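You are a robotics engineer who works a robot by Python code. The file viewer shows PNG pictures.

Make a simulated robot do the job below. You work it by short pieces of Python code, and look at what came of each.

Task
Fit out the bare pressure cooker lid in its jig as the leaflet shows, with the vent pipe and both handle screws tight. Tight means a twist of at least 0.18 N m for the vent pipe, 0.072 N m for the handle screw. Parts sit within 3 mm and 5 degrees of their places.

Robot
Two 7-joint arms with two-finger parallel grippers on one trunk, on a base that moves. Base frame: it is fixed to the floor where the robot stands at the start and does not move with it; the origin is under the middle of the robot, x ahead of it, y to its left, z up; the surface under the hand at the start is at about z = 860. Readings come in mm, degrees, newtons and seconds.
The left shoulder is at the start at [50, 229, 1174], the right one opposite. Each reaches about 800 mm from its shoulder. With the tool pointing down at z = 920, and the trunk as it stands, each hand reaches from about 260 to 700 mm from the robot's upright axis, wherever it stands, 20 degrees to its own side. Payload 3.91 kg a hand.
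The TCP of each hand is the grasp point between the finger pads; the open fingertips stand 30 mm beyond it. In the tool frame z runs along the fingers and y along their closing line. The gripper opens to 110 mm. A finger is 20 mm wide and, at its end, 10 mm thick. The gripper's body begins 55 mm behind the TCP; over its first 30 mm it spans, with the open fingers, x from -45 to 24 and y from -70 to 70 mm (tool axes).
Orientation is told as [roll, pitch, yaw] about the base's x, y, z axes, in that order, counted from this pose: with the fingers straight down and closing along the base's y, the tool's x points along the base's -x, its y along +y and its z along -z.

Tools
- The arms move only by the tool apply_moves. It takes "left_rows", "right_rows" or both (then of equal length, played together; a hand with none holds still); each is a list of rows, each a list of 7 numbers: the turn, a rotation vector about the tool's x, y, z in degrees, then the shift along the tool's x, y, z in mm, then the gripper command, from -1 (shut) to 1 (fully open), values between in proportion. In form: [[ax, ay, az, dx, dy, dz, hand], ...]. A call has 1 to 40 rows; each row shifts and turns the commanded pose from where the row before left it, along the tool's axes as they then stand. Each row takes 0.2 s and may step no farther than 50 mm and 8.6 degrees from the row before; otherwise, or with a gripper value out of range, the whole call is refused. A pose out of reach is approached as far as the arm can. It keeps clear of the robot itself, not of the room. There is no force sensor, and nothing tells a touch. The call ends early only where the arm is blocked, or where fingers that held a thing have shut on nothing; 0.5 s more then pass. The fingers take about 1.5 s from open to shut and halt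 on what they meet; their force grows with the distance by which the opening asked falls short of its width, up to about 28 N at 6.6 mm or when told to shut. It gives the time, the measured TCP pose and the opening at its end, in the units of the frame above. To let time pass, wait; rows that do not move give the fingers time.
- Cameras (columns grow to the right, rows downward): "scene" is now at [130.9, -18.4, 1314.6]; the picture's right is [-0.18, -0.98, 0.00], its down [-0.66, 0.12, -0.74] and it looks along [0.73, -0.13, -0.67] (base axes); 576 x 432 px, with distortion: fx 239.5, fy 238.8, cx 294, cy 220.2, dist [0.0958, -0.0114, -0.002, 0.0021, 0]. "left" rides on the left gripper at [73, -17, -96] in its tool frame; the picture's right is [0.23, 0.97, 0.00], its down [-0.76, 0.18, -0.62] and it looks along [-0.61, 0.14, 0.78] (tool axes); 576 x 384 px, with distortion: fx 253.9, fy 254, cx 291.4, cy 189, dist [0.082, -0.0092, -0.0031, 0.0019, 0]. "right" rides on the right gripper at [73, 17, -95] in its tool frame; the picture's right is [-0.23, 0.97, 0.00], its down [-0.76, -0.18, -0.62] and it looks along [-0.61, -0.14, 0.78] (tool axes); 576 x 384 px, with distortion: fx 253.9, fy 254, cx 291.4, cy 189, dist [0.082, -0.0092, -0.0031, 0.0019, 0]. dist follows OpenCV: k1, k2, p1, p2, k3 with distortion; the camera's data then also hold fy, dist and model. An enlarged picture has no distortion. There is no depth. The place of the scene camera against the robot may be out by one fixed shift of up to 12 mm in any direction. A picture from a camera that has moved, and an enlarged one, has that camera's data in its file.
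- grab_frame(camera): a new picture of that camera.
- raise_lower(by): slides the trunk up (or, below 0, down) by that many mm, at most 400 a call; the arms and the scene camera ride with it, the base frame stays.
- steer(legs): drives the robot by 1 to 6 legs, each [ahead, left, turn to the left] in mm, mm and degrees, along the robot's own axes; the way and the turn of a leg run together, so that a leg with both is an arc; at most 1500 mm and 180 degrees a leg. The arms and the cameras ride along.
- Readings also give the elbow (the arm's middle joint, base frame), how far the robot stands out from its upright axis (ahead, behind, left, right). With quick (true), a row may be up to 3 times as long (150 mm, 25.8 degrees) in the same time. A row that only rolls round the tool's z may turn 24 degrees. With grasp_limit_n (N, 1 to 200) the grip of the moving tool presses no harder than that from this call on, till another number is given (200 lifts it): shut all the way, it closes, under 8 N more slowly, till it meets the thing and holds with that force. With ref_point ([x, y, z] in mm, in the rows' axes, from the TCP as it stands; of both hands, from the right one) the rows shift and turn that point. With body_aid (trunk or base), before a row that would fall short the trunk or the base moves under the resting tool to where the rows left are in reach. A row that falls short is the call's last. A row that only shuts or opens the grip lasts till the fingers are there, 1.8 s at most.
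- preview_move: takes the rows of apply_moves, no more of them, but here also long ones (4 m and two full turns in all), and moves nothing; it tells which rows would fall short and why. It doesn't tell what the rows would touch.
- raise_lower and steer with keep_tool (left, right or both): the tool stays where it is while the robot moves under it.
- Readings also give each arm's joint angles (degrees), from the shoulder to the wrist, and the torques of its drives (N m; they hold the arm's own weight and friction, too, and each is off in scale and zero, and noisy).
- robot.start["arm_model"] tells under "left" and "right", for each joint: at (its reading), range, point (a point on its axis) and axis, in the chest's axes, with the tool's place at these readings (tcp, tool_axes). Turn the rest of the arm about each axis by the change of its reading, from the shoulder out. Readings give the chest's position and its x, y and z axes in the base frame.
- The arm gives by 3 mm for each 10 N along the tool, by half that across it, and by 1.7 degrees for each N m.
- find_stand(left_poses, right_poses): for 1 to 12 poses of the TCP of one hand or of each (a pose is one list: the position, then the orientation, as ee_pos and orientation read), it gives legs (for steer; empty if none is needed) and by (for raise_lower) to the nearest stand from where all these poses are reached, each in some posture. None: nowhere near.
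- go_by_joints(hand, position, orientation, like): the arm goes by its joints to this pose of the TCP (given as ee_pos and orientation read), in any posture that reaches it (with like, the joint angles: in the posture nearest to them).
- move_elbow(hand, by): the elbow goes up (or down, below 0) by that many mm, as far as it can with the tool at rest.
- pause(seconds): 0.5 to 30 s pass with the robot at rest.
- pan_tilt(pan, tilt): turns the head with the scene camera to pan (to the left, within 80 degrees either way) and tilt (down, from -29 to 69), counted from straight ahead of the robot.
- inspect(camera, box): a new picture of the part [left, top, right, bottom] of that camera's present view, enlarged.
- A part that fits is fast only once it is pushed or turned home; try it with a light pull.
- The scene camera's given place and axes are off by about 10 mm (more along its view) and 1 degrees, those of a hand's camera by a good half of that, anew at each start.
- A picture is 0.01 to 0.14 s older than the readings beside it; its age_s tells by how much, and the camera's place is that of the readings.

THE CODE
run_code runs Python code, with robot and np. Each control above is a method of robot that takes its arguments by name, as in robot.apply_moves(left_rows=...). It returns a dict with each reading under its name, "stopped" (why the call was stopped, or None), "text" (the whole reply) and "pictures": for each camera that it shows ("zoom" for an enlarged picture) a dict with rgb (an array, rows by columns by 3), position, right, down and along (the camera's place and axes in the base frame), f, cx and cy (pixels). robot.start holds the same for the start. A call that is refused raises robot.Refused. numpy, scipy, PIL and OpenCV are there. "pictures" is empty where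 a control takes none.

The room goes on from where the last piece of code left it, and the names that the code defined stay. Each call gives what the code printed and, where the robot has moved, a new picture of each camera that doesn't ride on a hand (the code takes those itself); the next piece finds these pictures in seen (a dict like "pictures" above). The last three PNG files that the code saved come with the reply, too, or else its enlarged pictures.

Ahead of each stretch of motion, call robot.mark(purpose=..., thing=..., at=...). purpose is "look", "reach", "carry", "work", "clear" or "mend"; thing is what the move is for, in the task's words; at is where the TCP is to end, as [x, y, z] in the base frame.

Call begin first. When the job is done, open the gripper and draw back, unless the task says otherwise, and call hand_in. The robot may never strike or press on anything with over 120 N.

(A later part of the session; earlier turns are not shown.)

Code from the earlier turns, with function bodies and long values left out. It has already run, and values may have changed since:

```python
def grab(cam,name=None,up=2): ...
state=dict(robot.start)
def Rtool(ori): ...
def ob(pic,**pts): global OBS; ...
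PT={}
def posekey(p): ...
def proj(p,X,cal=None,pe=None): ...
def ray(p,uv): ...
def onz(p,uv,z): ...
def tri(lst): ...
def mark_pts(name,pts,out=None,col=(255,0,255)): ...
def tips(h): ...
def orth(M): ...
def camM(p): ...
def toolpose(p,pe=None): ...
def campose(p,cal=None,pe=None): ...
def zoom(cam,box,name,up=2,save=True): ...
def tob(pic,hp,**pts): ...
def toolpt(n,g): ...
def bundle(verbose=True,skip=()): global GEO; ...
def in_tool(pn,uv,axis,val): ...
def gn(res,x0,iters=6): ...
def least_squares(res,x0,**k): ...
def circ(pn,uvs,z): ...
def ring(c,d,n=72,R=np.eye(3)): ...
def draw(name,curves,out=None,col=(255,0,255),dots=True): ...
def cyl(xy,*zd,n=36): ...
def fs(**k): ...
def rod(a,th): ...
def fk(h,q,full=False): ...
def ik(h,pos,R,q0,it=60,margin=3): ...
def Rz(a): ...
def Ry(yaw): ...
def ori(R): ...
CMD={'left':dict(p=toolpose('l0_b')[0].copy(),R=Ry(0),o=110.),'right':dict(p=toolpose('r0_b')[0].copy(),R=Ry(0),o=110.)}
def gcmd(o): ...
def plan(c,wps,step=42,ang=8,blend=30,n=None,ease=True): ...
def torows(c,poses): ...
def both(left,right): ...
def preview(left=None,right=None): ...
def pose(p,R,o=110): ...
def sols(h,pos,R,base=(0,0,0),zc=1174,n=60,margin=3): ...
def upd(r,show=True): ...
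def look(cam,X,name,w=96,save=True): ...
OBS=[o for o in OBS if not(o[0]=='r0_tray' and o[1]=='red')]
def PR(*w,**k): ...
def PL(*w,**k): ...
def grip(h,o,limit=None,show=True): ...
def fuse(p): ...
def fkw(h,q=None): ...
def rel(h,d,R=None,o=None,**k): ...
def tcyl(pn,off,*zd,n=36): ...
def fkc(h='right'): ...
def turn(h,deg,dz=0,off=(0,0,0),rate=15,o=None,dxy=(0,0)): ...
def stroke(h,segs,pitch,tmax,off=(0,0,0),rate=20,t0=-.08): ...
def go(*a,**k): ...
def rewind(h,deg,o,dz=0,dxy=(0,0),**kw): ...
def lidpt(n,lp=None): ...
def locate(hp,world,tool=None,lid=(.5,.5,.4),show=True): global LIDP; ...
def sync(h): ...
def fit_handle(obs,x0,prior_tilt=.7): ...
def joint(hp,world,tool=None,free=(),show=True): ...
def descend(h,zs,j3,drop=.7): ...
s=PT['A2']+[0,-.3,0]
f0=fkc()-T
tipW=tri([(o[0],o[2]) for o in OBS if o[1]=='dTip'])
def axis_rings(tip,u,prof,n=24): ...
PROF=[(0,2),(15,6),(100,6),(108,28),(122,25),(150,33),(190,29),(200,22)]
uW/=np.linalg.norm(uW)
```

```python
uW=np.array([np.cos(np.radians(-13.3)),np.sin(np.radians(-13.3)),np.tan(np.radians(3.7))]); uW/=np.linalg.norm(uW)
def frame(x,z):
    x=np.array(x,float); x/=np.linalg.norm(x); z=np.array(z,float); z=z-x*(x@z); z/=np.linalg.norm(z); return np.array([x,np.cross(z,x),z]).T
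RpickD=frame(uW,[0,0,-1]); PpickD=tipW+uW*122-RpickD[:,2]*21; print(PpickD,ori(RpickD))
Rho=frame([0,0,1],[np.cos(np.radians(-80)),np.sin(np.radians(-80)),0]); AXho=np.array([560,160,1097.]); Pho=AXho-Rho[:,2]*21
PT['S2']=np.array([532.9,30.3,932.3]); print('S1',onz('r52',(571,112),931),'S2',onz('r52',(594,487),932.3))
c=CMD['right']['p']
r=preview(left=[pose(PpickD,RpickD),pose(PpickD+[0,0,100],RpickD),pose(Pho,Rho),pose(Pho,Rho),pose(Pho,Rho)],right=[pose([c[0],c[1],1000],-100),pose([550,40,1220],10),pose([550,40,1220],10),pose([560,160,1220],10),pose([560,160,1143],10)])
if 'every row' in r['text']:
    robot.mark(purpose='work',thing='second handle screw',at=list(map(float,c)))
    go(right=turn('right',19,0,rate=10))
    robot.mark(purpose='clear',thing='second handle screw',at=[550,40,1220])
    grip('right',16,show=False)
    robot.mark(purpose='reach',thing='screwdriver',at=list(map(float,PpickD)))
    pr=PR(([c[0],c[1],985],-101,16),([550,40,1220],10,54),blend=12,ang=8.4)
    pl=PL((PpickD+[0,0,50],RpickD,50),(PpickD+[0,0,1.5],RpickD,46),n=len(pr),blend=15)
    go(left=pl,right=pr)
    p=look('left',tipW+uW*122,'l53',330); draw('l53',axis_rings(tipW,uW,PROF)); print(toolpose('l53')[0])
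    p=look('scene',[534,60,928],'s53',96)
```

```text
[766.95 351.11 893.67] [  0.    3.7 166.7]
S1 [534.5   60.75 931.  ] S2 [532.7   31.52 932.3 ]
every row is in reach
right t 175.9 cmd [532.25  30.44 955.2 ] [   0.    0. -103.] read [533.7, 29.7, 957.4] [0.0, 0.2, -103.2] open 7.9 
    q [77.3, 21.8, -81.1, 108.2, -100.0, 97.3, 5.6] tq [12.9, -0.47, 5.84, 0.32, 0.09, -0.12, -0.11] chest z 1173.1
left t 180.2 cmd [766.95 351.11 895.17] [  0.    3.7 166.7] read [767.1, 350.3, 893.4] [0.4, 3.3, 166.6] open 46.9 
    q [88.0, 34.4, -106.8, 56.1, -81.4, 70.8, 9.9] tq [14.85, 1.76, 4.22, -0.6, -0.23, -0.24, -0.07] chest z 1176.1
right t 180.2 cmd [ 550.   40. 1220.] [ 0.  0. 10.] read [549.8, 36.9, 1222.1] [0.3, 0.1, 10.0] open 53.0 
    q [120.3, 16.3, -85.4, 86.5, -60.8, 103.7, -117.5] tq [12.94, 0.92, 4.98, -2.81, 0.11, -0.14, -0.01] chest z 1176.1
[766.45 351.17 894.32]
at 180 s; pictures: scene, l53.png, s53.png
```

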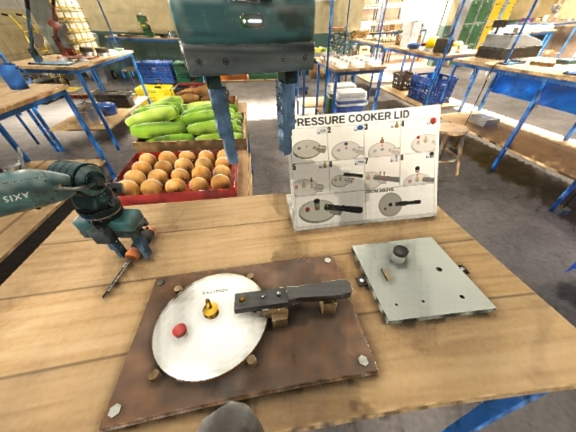

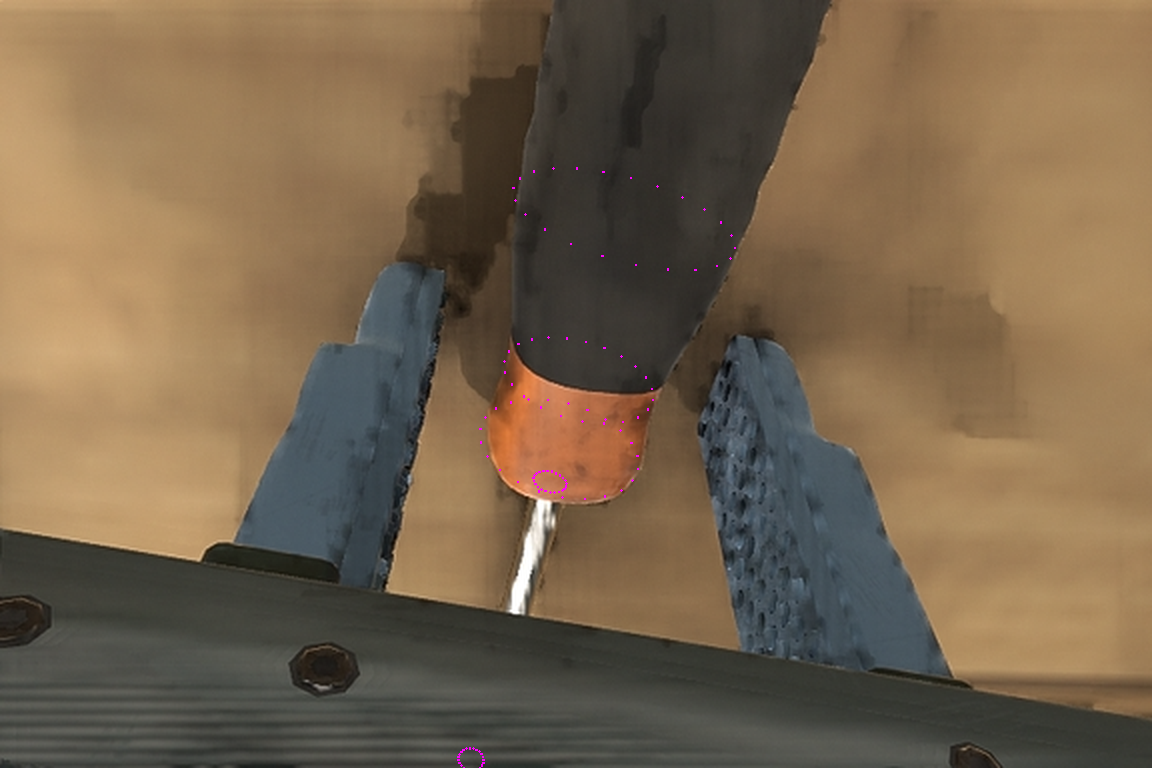

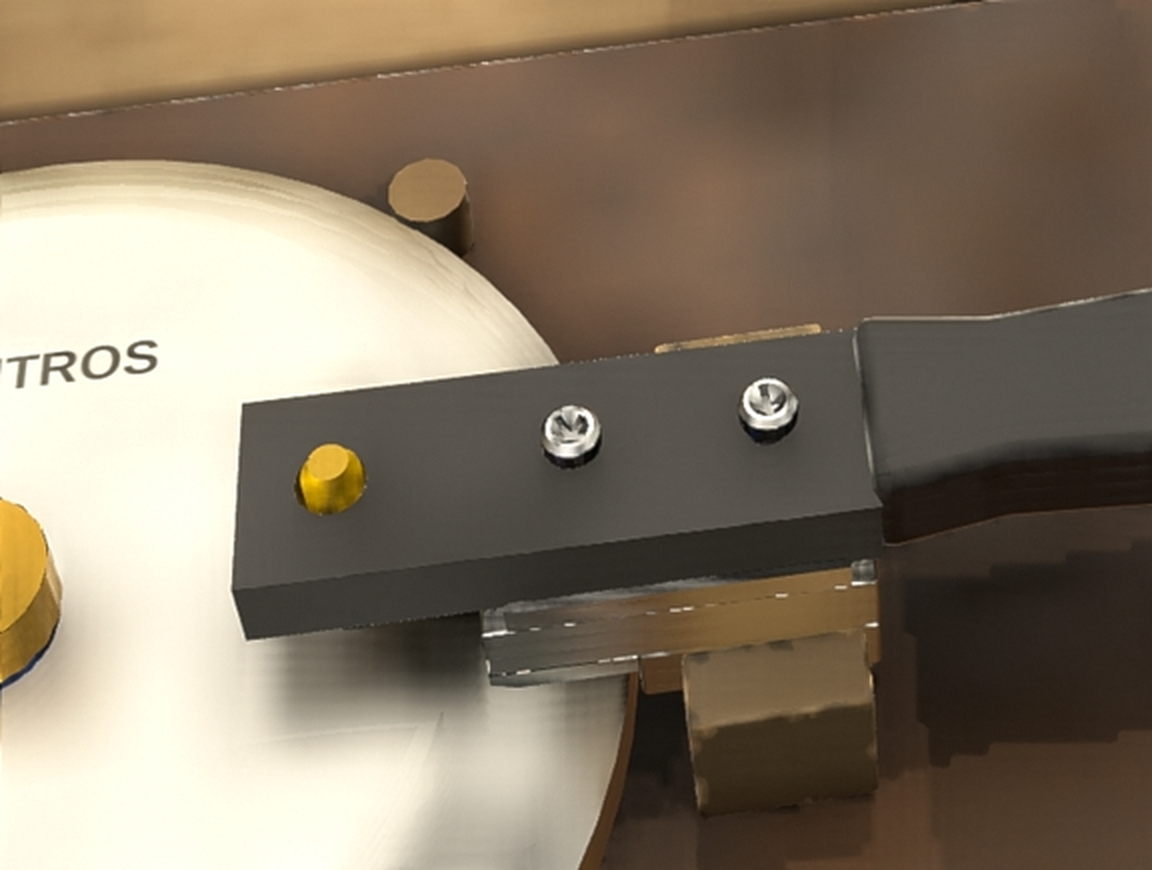

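```python
grip('left',0,limit=200)
assert state['left_opening']>20
o0=state['left_opening']; CpickD=dict(CMD['left'])
robot.mark(purpose='carry',thing='screwdriver',at=list(map(float,Pho)))
c=CMD['left']['p']
ps=PL((c+[0,0,15],),step=10,ease=False)
ps+=plan(ps[-1],[(c+[0,0,105],RpickD,0),(Pho,Rho,0)],blend=25,ang=7.5,step=36)
go(left=ps)
T,R=CMD['left']['p'],CMD['left']['R']
p=look('scene',AXho+[0,0,-25],'s54',200)
p=zoom('left',[120,0,460,227],'l54'); T,R=toolpose('l54')
C=axis_rings(T+R@[-122,0,21.6],R[:,0],PROF)
draw('s54',C);draw('l54',C)
p=look('right',AXho+[0,0,-25],'r54',300); draw('r54',C)
```

```text
left t 180.9 cmd [766.95 351.11 895.17] [  0.    3.7 166.7] read [767.1, 349.9, 893.3] [0.5, 3.5, 166.7] open 26.7 
    q [88.0, 34.4, -106.8, 56.2, -81.4, 70.7, 10.0] tq [13.95, 1.72, 4.14, -1.25, -0.15, -0.08, -0.17] chest z 1176.1
code41:13: UserWarning: Gimbal lock detected. Setting third angle to zero since it is not possible to uniquely determine all angles.
  with contextlib.redirect_stdout(f): r=_go(*a,**k)
left t 185.5 cmd [ 556.35  180.68 1097.  ] [-100.   90.    0.] read [556.5, 181.0, 1097.7] [128.1, 89.5, -131.9] open 26.6 
    q [50.6, 71.4, -61.3, 122.1, -11.6, 29.6, -93.1] tq [7.6, 5.86, 5.0, 1.99, 0.32, -0.05, -0.09] chest z 1175.8
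at 186 s; pictures: scene, s54.png, l54.png, r54.png
```

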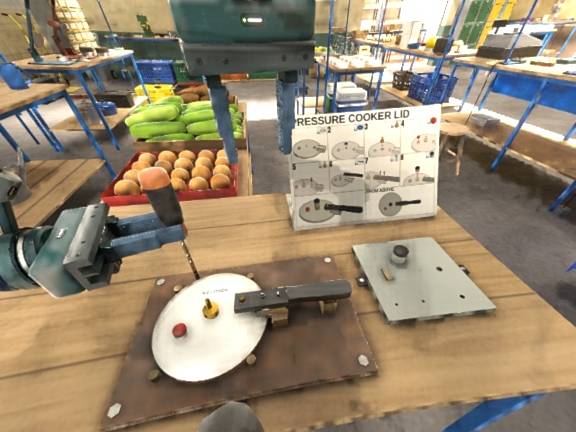

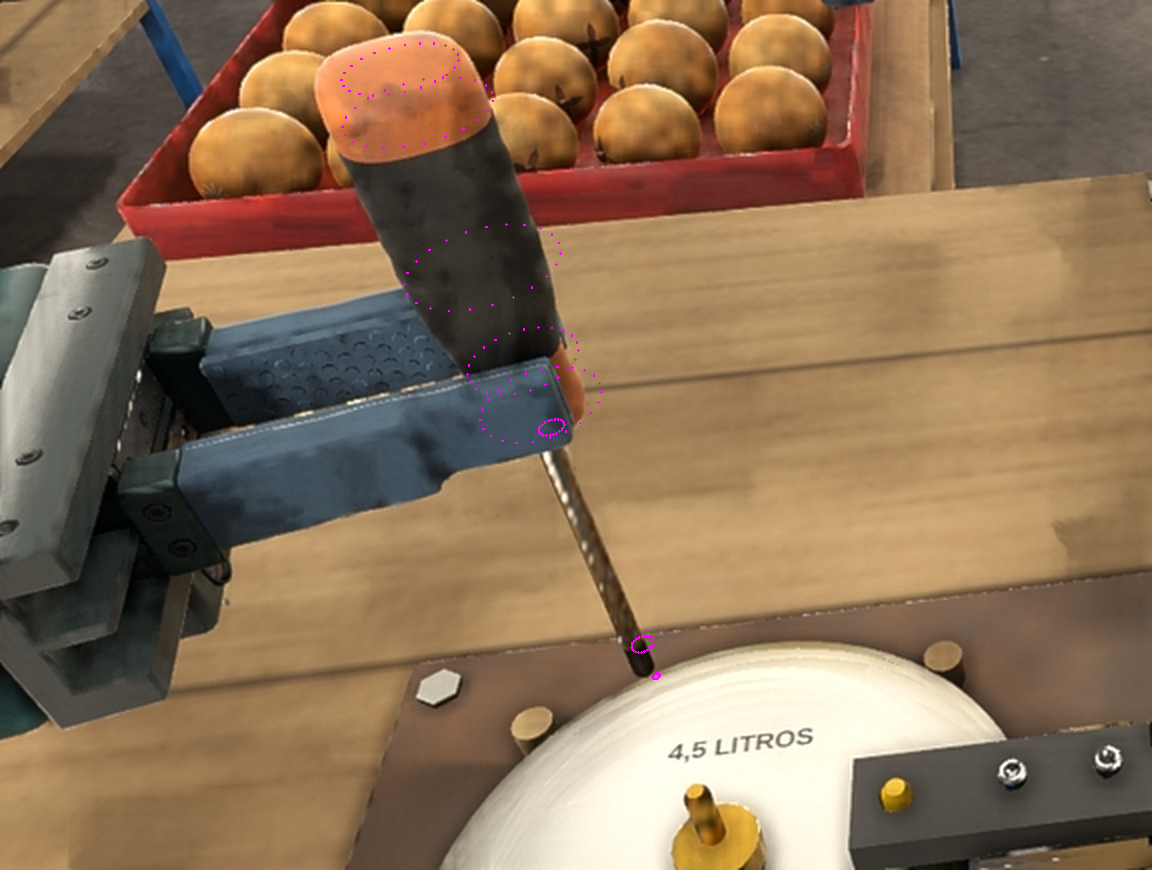

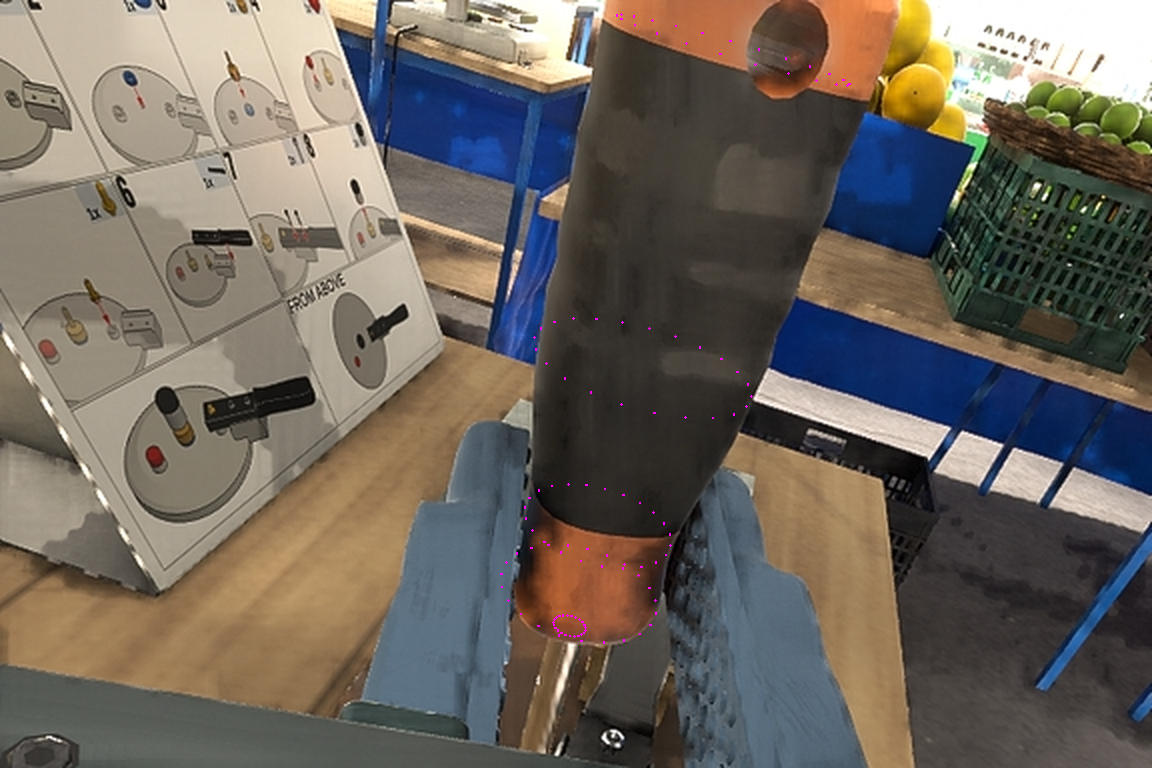

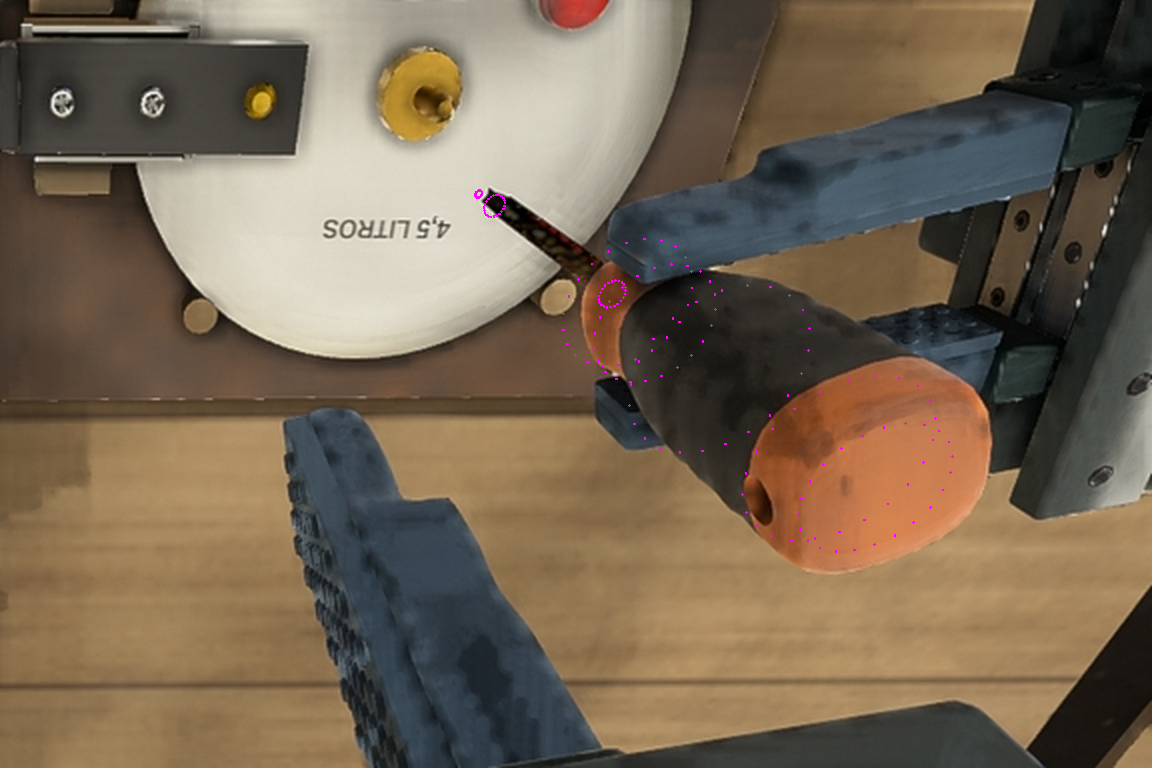

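```python
import warnings; warnings.filterwarnings('ignore')
T,R,F=joint('r54',{'r54':dict(pegFR=(199,316),pegFL=(559,298),S1=(153,102),S2=(62,103),tip=(485,194),butt=(893,487),cF=(296,154)),
 's54':dict(pegFR=(943,656),pegFL=(531,721),boltFL=(438,686),tip=(647,674),butt=(388,66)),
 's53':dict(pegFR=(428,190),S1=(571,428),S2=(768.5,400),cF=(244,403))},free=['S1','S2','tip','butt','cF'])
u=F['butt']-F['tip']; print(np.linalg.norm(u),u/np.linalg.norm(u)*57.3)
def squircle(c,u,w,ang,e=2.8,n=40):
    u=u/np.linalg.norm(u); a=np.array([np.cos(np.radians(ang)),np.sin(np.radians(ang)),0]); a=a-u*(a@u); a/=np.linalg.norm(a); b=np.cross(u,a)
    t=np.linspace(0,2*np.pi,n); r=w/2/(abs(np.cos(t))**e+abs(np.sin(t))**e)**(1/e)
    return c+np.outer(r*np.cos(t),a)+np.outer(r*np.sin(t),b)
zh=F['tip'][2]+190
ha=onz('r54',(758,499),zh); c_,d_=ray('l54',(789,48)); 
ax=F['tip']+u/np.linalg.norm(u)*190
for t in (100,104,108): print(c_+d_*t, c_+d_*t-ax)
print(ha,ha-ax,np.degrees(np.arctan2(*(ha-ax)[[1,0]])))
un=u/np.linalg.norm(u)
C=[squircle(F['tip']+un*s_,un,w,25) for s_,w in ((186,30),(155,31.5),(122,24),(199,26))]+axis_rings(F['tip'],un,[(15,6),(80,6)])
draw('r54',C);draw('s54',C);draw('l54',C)
```

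```text
T [ 549.86   37.72 1221.44] [0.26 0.11 9.84] T-cmd [-0.14 -2.28  1.44] res [ 1.2  0.5 -1.1 -0.8 -0.3 -0.   0.2 -0.   1.2  0.2 -0.1 -0.  -1.2 -0.1 -0.8 -0.8  0.1  1.2 -0.3 -0.3  1.1  0.2 -0.1 -0.   0.6  0.  -0.2  0.   0.1 -0.  -0.6
 -0. ]
S1 [533.57  60.43 932.48] tool [ 11.6   23.87 289.09]
S2 [531.97  30.57 932.56] tool [ 18.28  -5.27 288.89]
tip [558.37 160.22 976.71] tool [-29.81 118.15 245.2 ]
butt [ 558.8   161.84 1176.3 ] tool [-30.11 120.57  45.61]
cF [552.95 109.47 926.24] tool [-15.9   68.85 295.48]
199.6057352292175 [ 0.12  0.46 57.3 ]
[ 554.62  189.19 1167.95] [-4.16 27.43  1.26]
[ 554.5   185.19 1167.83] [-4.28 23.43  1.13]
[ 554.38  181.2  1167.7 ] [-4.4  19.44  1.  ]
[ 564.82  148.19 1166.71] [  6.05 -13.57   0.01] -65.99005976319923
at 186 s; pictures: r54.png, s54.png, l54.png
```

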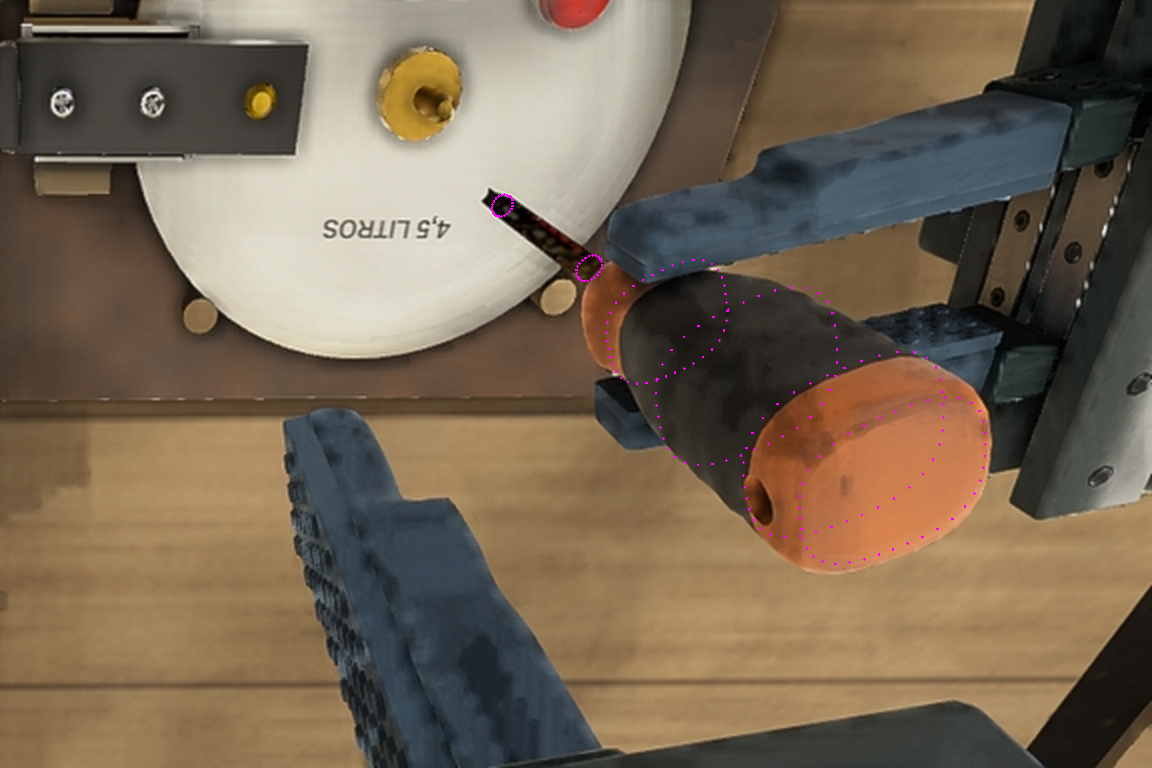

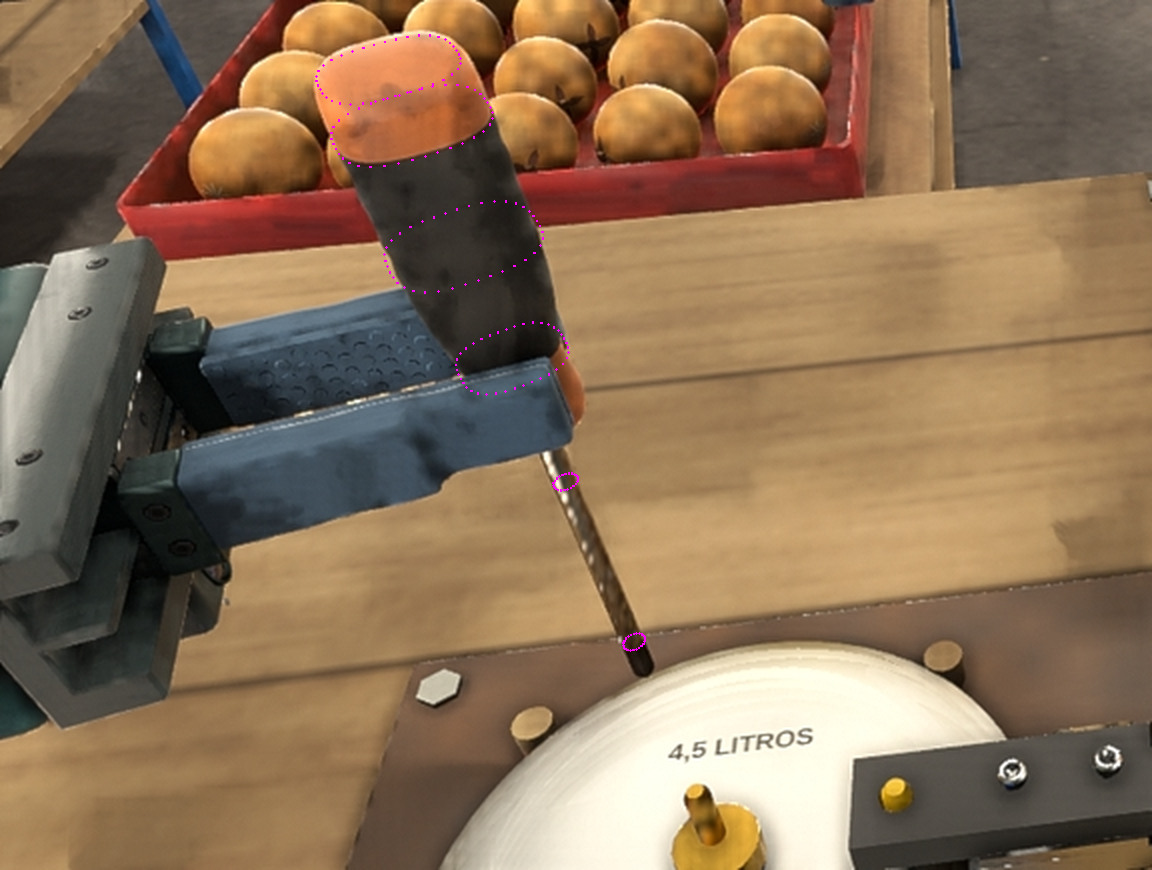

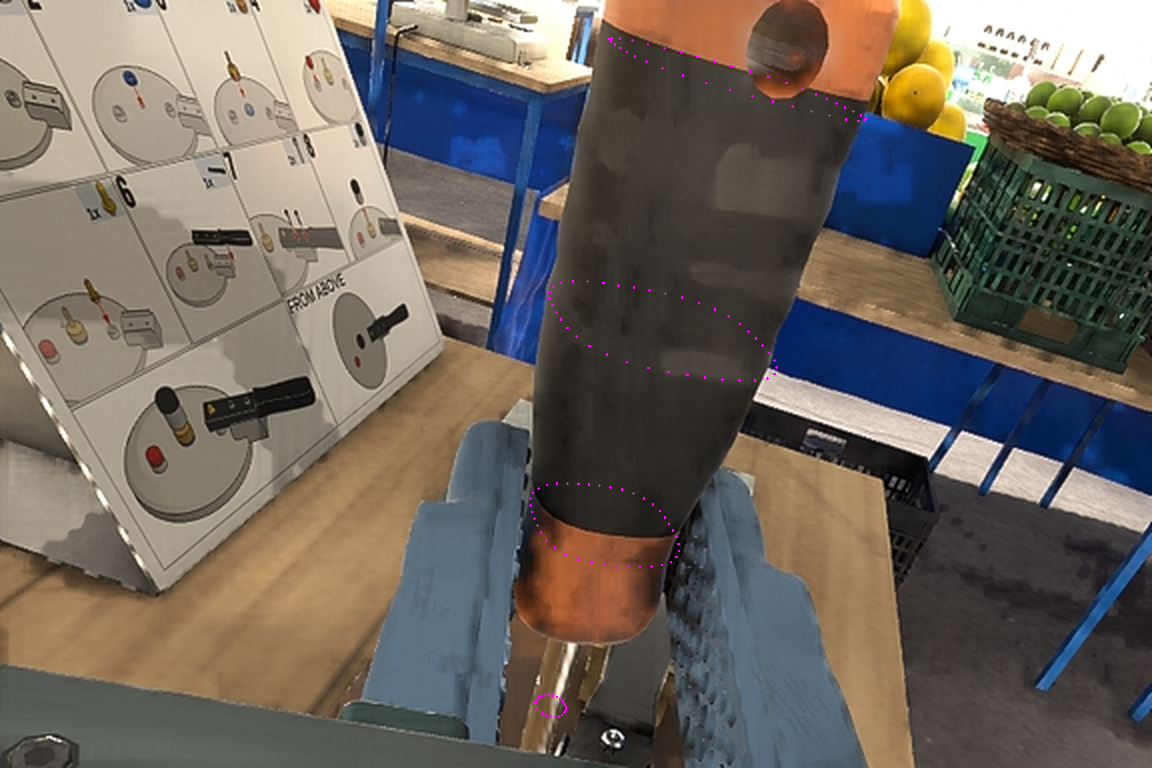

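```python
DT=F['tip'].copy(); DU=un.copy()
def frameZ(z,x):
    z=np.array(z,float); z/=np.linalg.norm(z); x=np.array(x,float); x=x-z*(x@z); x/=np.linalg.norm(x); return np.array([x,np.cross(z,x),z]).T
Rg=rod([1.,0,0],np.radians(-.2))@frameZ(-DU,Ry(21)[:,0]); Pg=DT+DU*172
robot.mark(purpose='reach',thing='screwdriver',at=list(map(float,Pg)))
ps=PR((DT+DU*245,Rg,54),(DT+DU*200,Rg,52),blend=10,step=30)
ps+=plan(ps[-1],[(DT+DU*180,Rg,50)],step=8)
go(right=ps)
p=look('right',DT+DU*110,'r55',300)
p=look('scene',DT+DU*150,'s55',200)
C=[squircle(DT+DU*s_,DU,w,21) for s_,w in ((186,30),(155,31.5),(122,24),(199,26))]+axis_rings(DT,DU,[(15,6),(80,6)])
draw('r55',C); T,R=toolpose('r55'); print(T,ori(R),R.T@(DT-T),R.T@(DT+DU*186-T))
```

```text
right t 188.2 cmd [ 558.76  161.68 1156.7 ] [-0.58  0.35 21.  ] read [558.2, 162.1, 1158.0] [-0.2, 0.4, 21.1] open 50.1 
    q [114.6, -4.5, -88.1, 72.3, -66.3, 97.4, -124.8] tq [12.81, 2.04, 4.89, -2.85, 0.16, -0.06, -0.07] chest z 1176.0
[ 558.49  161.71 1157.91] [-0.18  0.41 21.01] [ -0.64  -0.78 181.21] [-0.23 -0.09 -4.79]
at 188 s; pictures: scene, s55.png, r55.png
```

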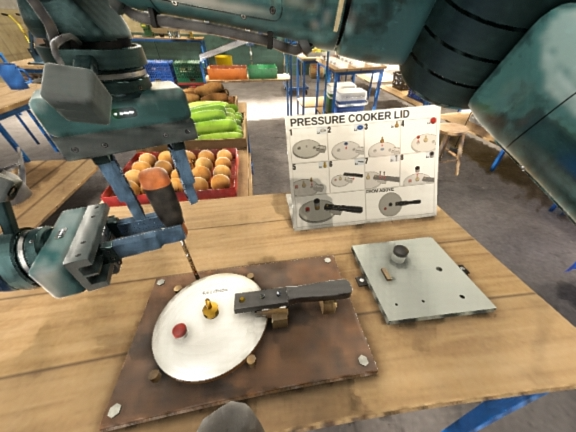

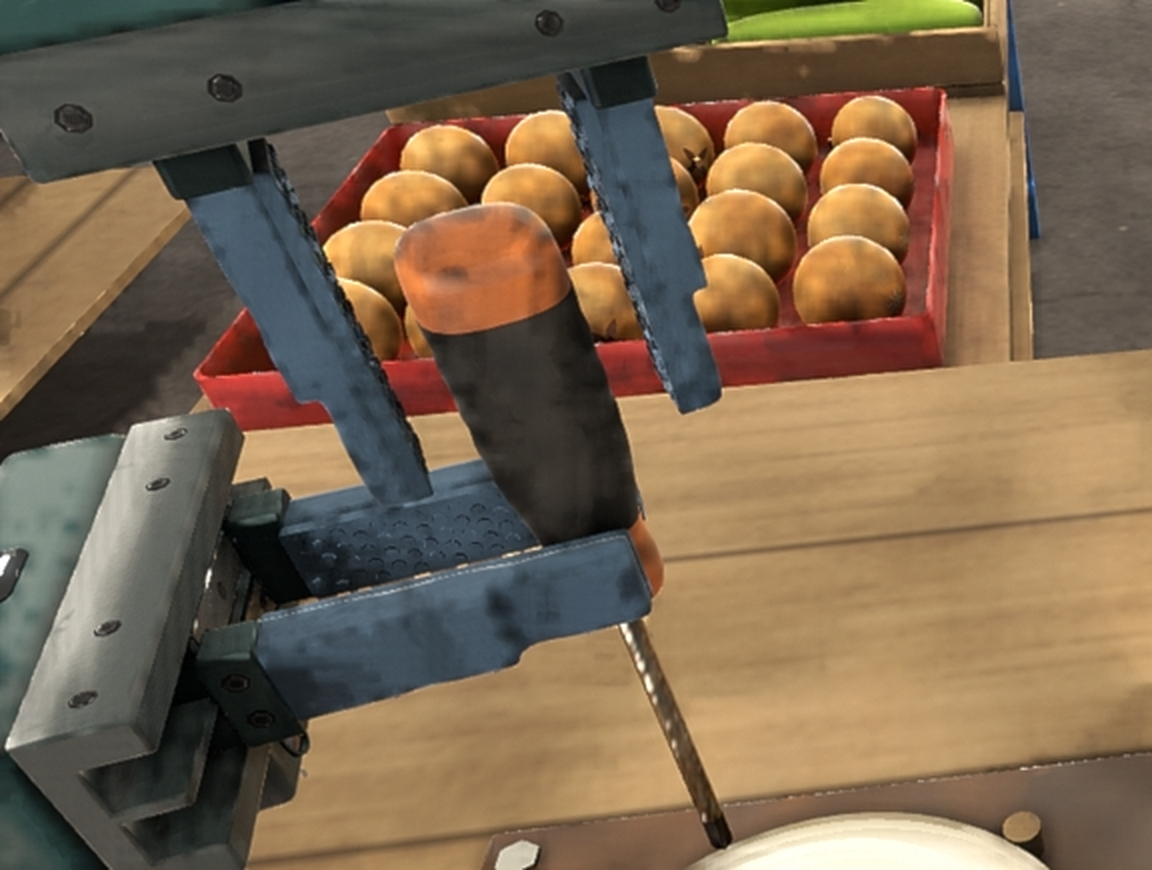

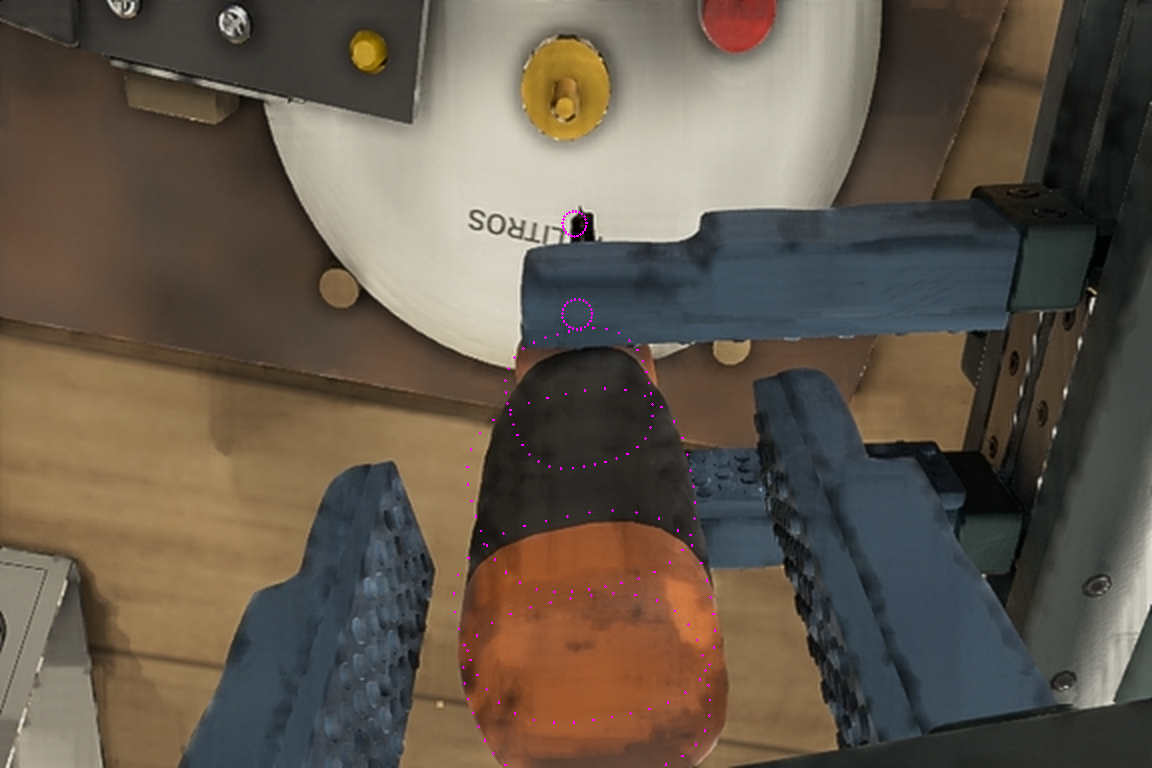

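```python
T,R,F=joint('r55',{'r54':dict(pegFR=(199,316),pegFL=(559,298),S1=(153,102),tip=(485,194),butt=(893,487),cF=(296,154)),
 's54':dict(pegFR=(943,656),pegFL=(531,721),boltFL=(438,686),tip=(647,674),butt=(388,66)),
 's55':dict(pegFR=(1021,828),tip=(722,845),butt=(467,238)),
 'r55':dict(pegFR=(339,288),S1=(235,22),cF=(412,123),tip=(581,211)),
 's53':dict(pegFR=(428,190),S1=(571,428),cF=(244,403))},{'s55':dict(b1=(73,118),b2=(224,87),b3=(549,22))},free=['S1','tip','butt','cF'])
DT=F['tip'].copy(); DU=F['butt']-F['tip']; DU/=np.linalg.norm(DU)
C=[squircle(DT+DU*s_,DU,w,21) for s_,w in ((187,30),(155,31.5),(122,24),(199,26))]+axis_rings(DT,DU,[(15,6),(80,6)])
draw('r55',C); print(R.T@(DT-T),R.T@(DT+DU*165-T))
```

```text
T [ 558.13  160.5  1158.35] [-0.21  0.48 21.02] T-cmd [-0.62 -1.18  1.65] res [ 0.9  0.  -1.2 -1.1 -0.1  0.4  2.8  0.1 -0.2 -0.1 -1.2  0.3 -0.4 -0.8  0.4  1.4 -0.1 -0.1 -0.3 -0.2  0.4  0.1 -0.7 -0.8  2.1  0.8 -0.7 -0.2  0.6 -0.3 -0.8
  0.   0.3 -0.5 -0.5  0.3  1.1 -0.3 -0.5  0.4 -0.5 -0.1 -0.3 -0.5  0.2  0.3  0.2  0.5]
S1 [534.02  60.62 931.67] tool [ 56.44 -83.76 227.47]
tip [558.49 160.66 976.93] tool [ -1.9    0.68 181.41]
butt [ 558.91  161.79 1176.21] tool [ -1.04   0.85 -17.87]
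cF [553.4  109.65 925.57] tool [ 20.72 -44.91 233.12]
[ -1.9    0.68 181.41] [-1.19  0.82 16.41]
at 188 s; pictures: r55.png
```

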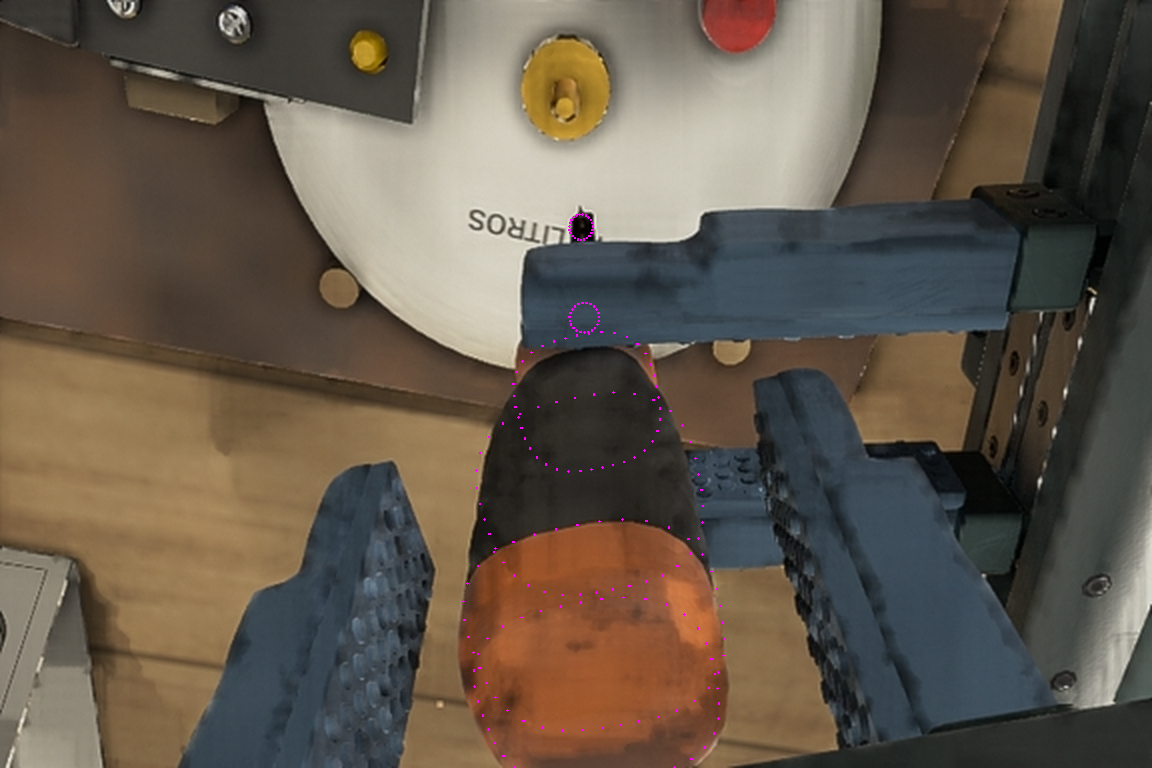

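```python
ps=rel('right',CMD['right']['R']@np.array([-1.1,.55,10]),o=44,step=5)
go(right=ps+[ps[-1],dict(ps[-1],o=0)],grasp_limit_n=200)
p=look('right',DT+DU*110,'r56',300)
print('left open',state['left_opening'],state['left_joint torques'])
T,R=toolpose('r56')
C=[squircle(T+R@[0,0,171.4-s_],-R[:,2],w,21) for s_,w in ((187,30),(155,31.5),(199,26))]+tcyl('r56',(0,0),(156.4,6),n=16)
draw('r56',C)
```

```text
right t 189.8 cmd [ 559.56  162.47 1146.69] [-0.58  0.35 21.  ] read [560.2, 162.8, 1147.9] [-0.2, 0.4, 21.1] open 29.3 
    q [113.5, -4.5, -88.8, 72.9, -67.1, 96.4, -124.7] tq [13.26, 2.32, 5.2, -2.79, 0.11, 0.2, -0.1] chest z 1176.0
left open 26.6 [7.47, 6.06, 5.11, 1.32, 0.32, -0.03, -0.09]
at 190 s; pictures: scene, r56.png
```

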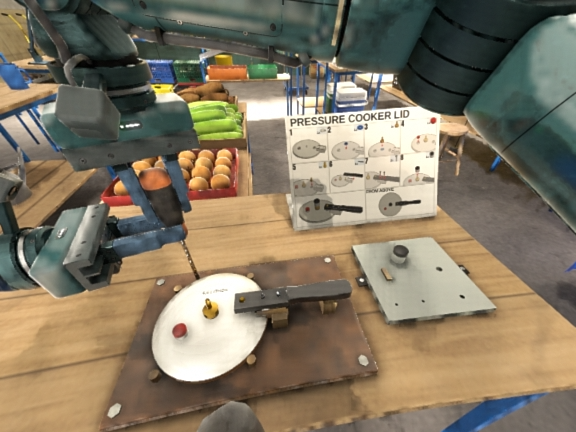

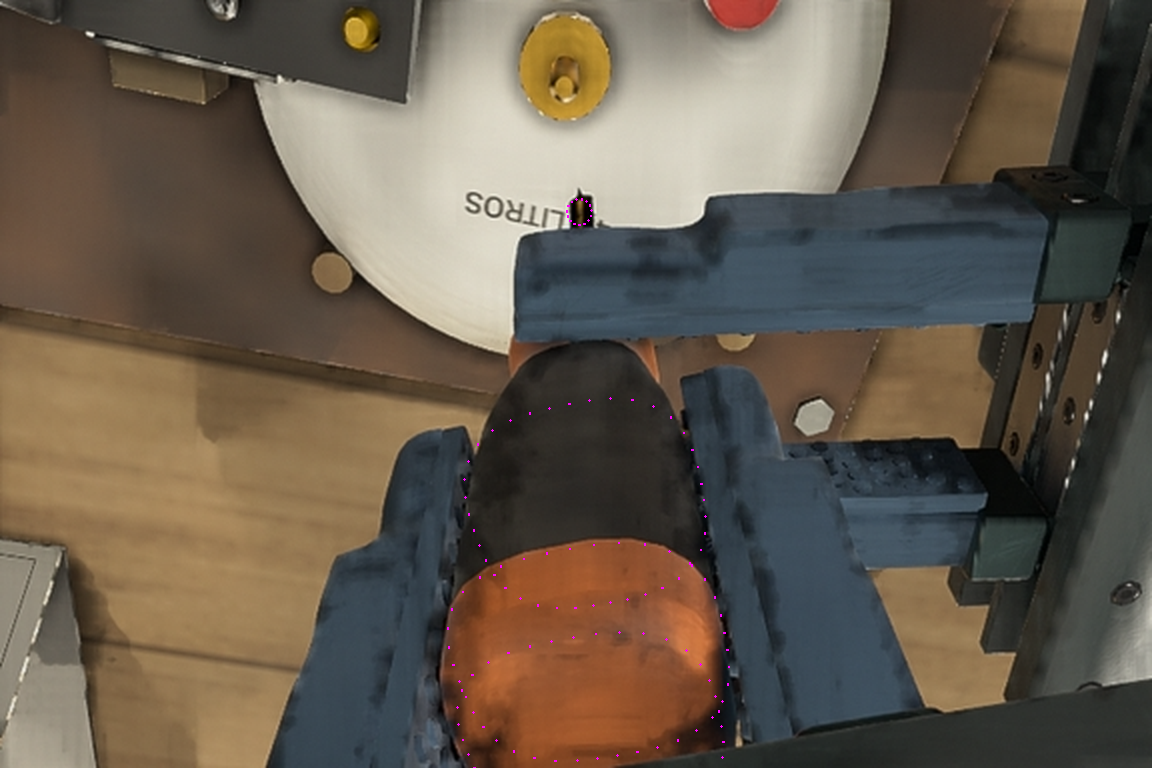

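```python
Cho=dict(CMD['right'])
robot.mark(purpose='clear',thing='screwdriver',at=list(map(float,Pho)))
grip('left',62)
print(state['right_opening'])
p=look('right',DT+DU*8,'r57',50)
draw('r57',tcyl('r57',(0,0),(156.4,6),(171.4,2),n=16))
p=look('right',[533.5,50,932],'r57s',70)
for uv in ((541,136),(597,137)):
    d=onz('r52',uv,931.2)-onz('r52',(571,112),931.2); print('S1 slot',np.degrees(np.arctan2(d[1],d[0]))%90)
p=look('left',[533.5,46,932],'l57',96)
```

```text
left t 190.8 cmd [ 556.35  180.68 1097.  ] [-100.   90.    0.] read [556.5, 180.8, 1097.5] [110.5, 89.6, -149.3] open 61.5 
    q [50.7, 71.4, -61.5, 122.2, -11.9, 29.5, -92.9] tq [6.75, 5.75, 5.2, 1.22, 0.26, 0.02, -0.1] chest z 1176.0
29.2
S1 slot 30.6396695219359
S1 slot 39.588156997981244
at 191 s; pictures: scene, r57.png, r57s.png, l57.png
```

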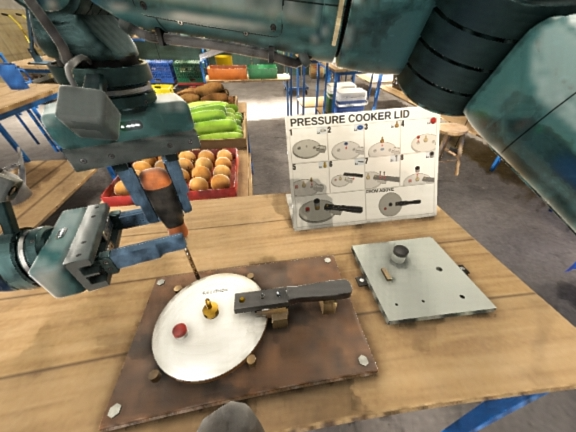

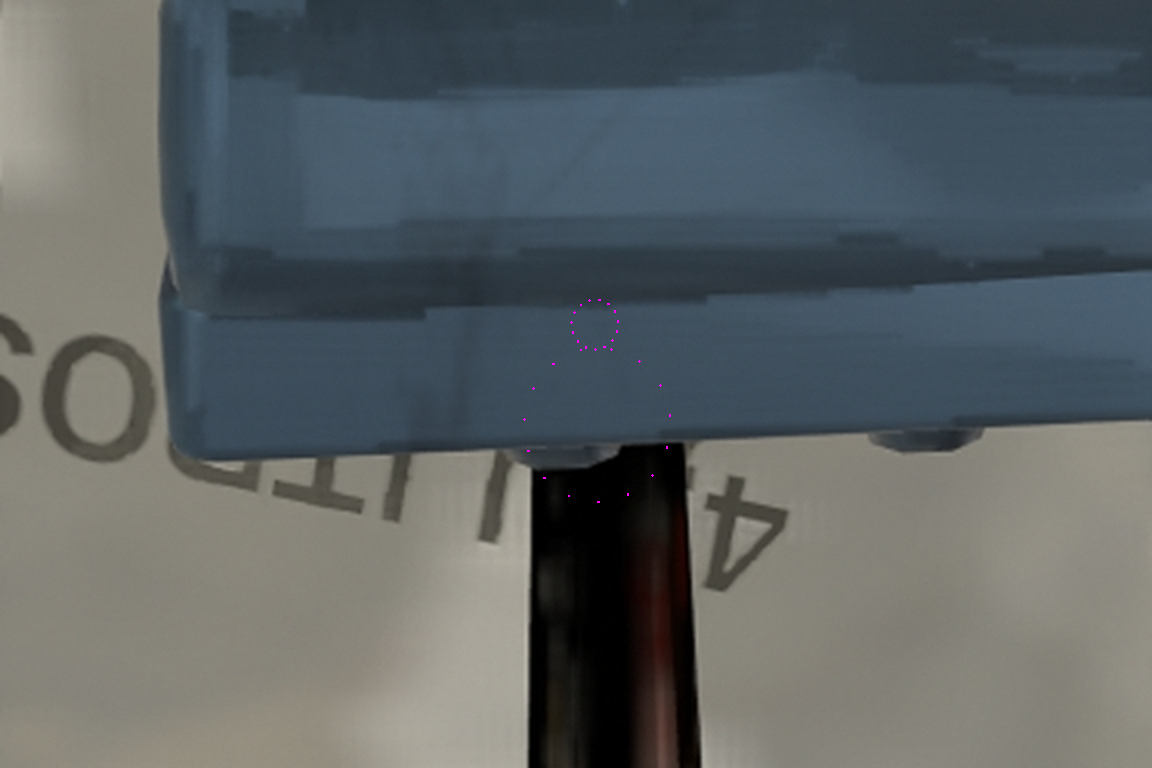

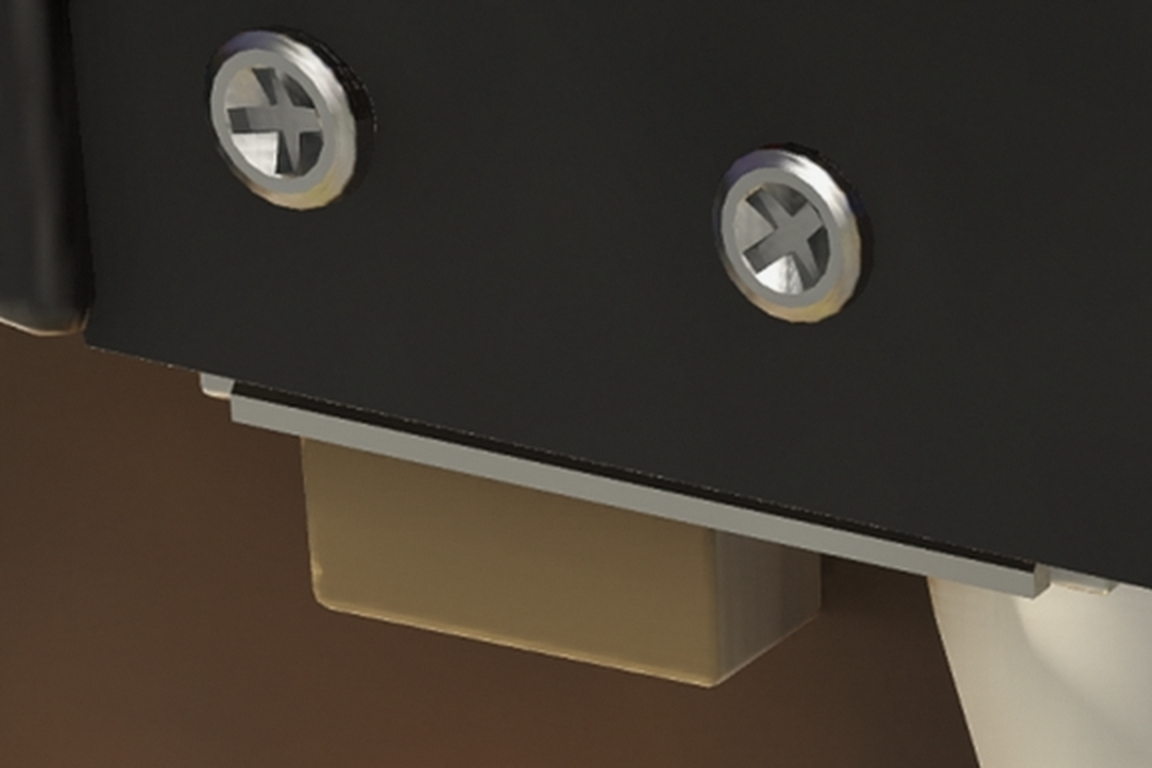

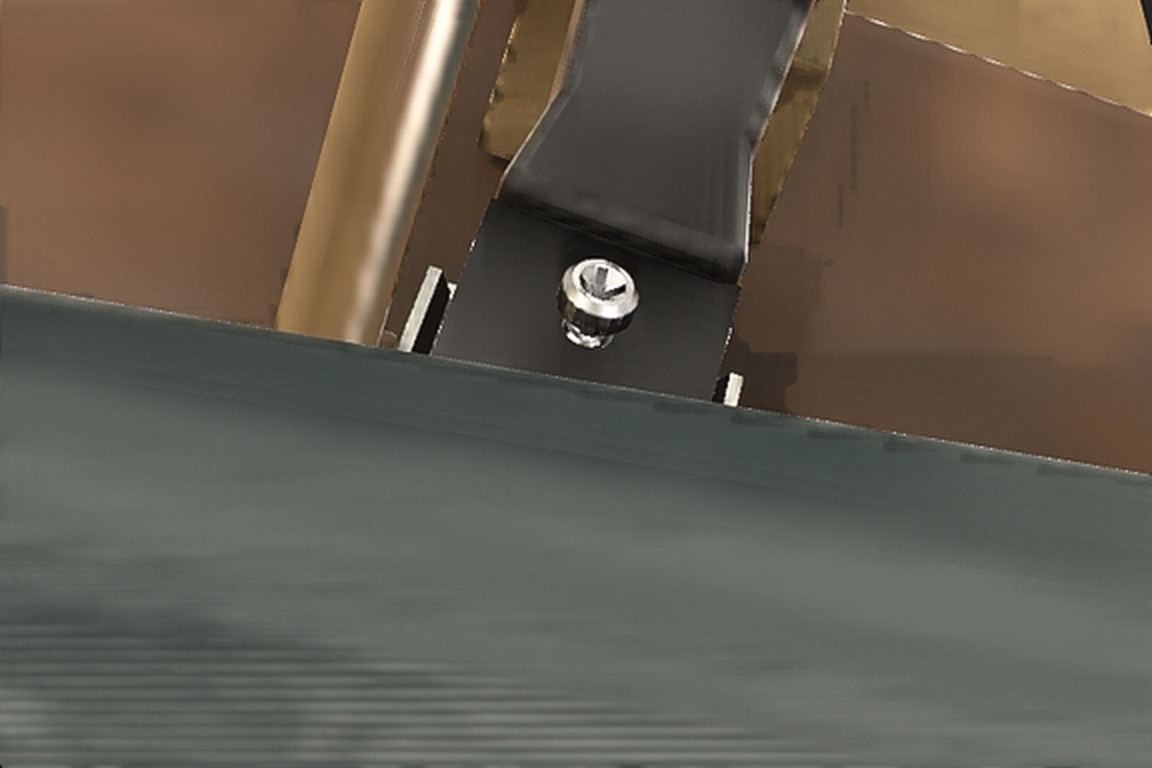

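```python
def hd(pn,a,b,z):
    d=onz(pn,a,z)-onz(pn,b,z); return np.degrees(np.arctan2(d[1],d[0]))%90
print('S1',hd('r57s',(746,262),(818,211),932),hd('r57s',(753,192),(812,285),932))
print('S2',hd('r57s',(230,120),(319,122),932),hd('r57s',(263,68),(287,174),932))
print('S1',tri([('r57s',(782,237)),('s53',(571,428)),('r52',(571,112))]),'S2',tri([('r57s',(274,121)),('s53',(768.5,400)),('l57',(601,279))]))
# wings at 13 deg from tool x towards y -> heading = yaw-13
yaw1=(hd('r57s',(746,262),(818,211),932)+hd('r57s',(753,192),(812,285),932))/2+13; print(yaw1)
robot.mark(purpose='carry',thing='screwdriver',at=[534,60.6,1101])
c=CMD['right']['p']
Rv=lambda yaw: rod([1.,0,0],np.radians(-.25))@Ry(yaw)
pr=PR((c+[6,-36,0],Rv(28),0),([534,62,1130],Rv(yaw1),0),blend=15,step=25)
pr+=plan(pr[-1],[([534,60.6,1111],)],step=7)
go(left=rel('left',-Rho[:,2]*48,step=15),right=pr)
def views(tag,X):
    look('right',X,'r'+tag,60); look('left',X+[0,-10,0],'l'+tag,80); look('scene',X+[0,-5,0],'s'+tag,64)
views('58',np.array([534,60.6,935]))
```

```text
S1 35.40529430523758 35.94003959420894
S2 6.58556779137605 6.637273715578459
S1 [534.56  60.92 930.58] S2 [532.64  30.97 932.77]
48.672666949723265
left t 193.4 cmd [ 548.02  227.95 1097.  ] [-100.   90.    0.] read [548.8, 229.7, 1097.7] [109.3, 89.6, -150.4] open 61.5 
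    q [45.0, 79.6, -56.8, 121.1, -4.5, 38.0, -99.3] tq [6.11, 6.9, 4.81, 1.11, 0.36, 0.13, -0.12] chest z 1173.6
right t 193.4 cmd [ 534.    60.6 1111. ] [-0.17  0.19 48.67] read [534.5, 59.9, 1110.2] [0.0, 0.2, 48.6] open 29.2 
    q [108.6, 15.9, -87.8, 99.2, -71.1, 94.4, -146.7] tq [13.05, 0.07, 5.67, -2.75, 0.06, -0.08, -0.02] chest z 1173.6
at 193 s; pictures: scene, r58.png, l58.png, s58.png
```

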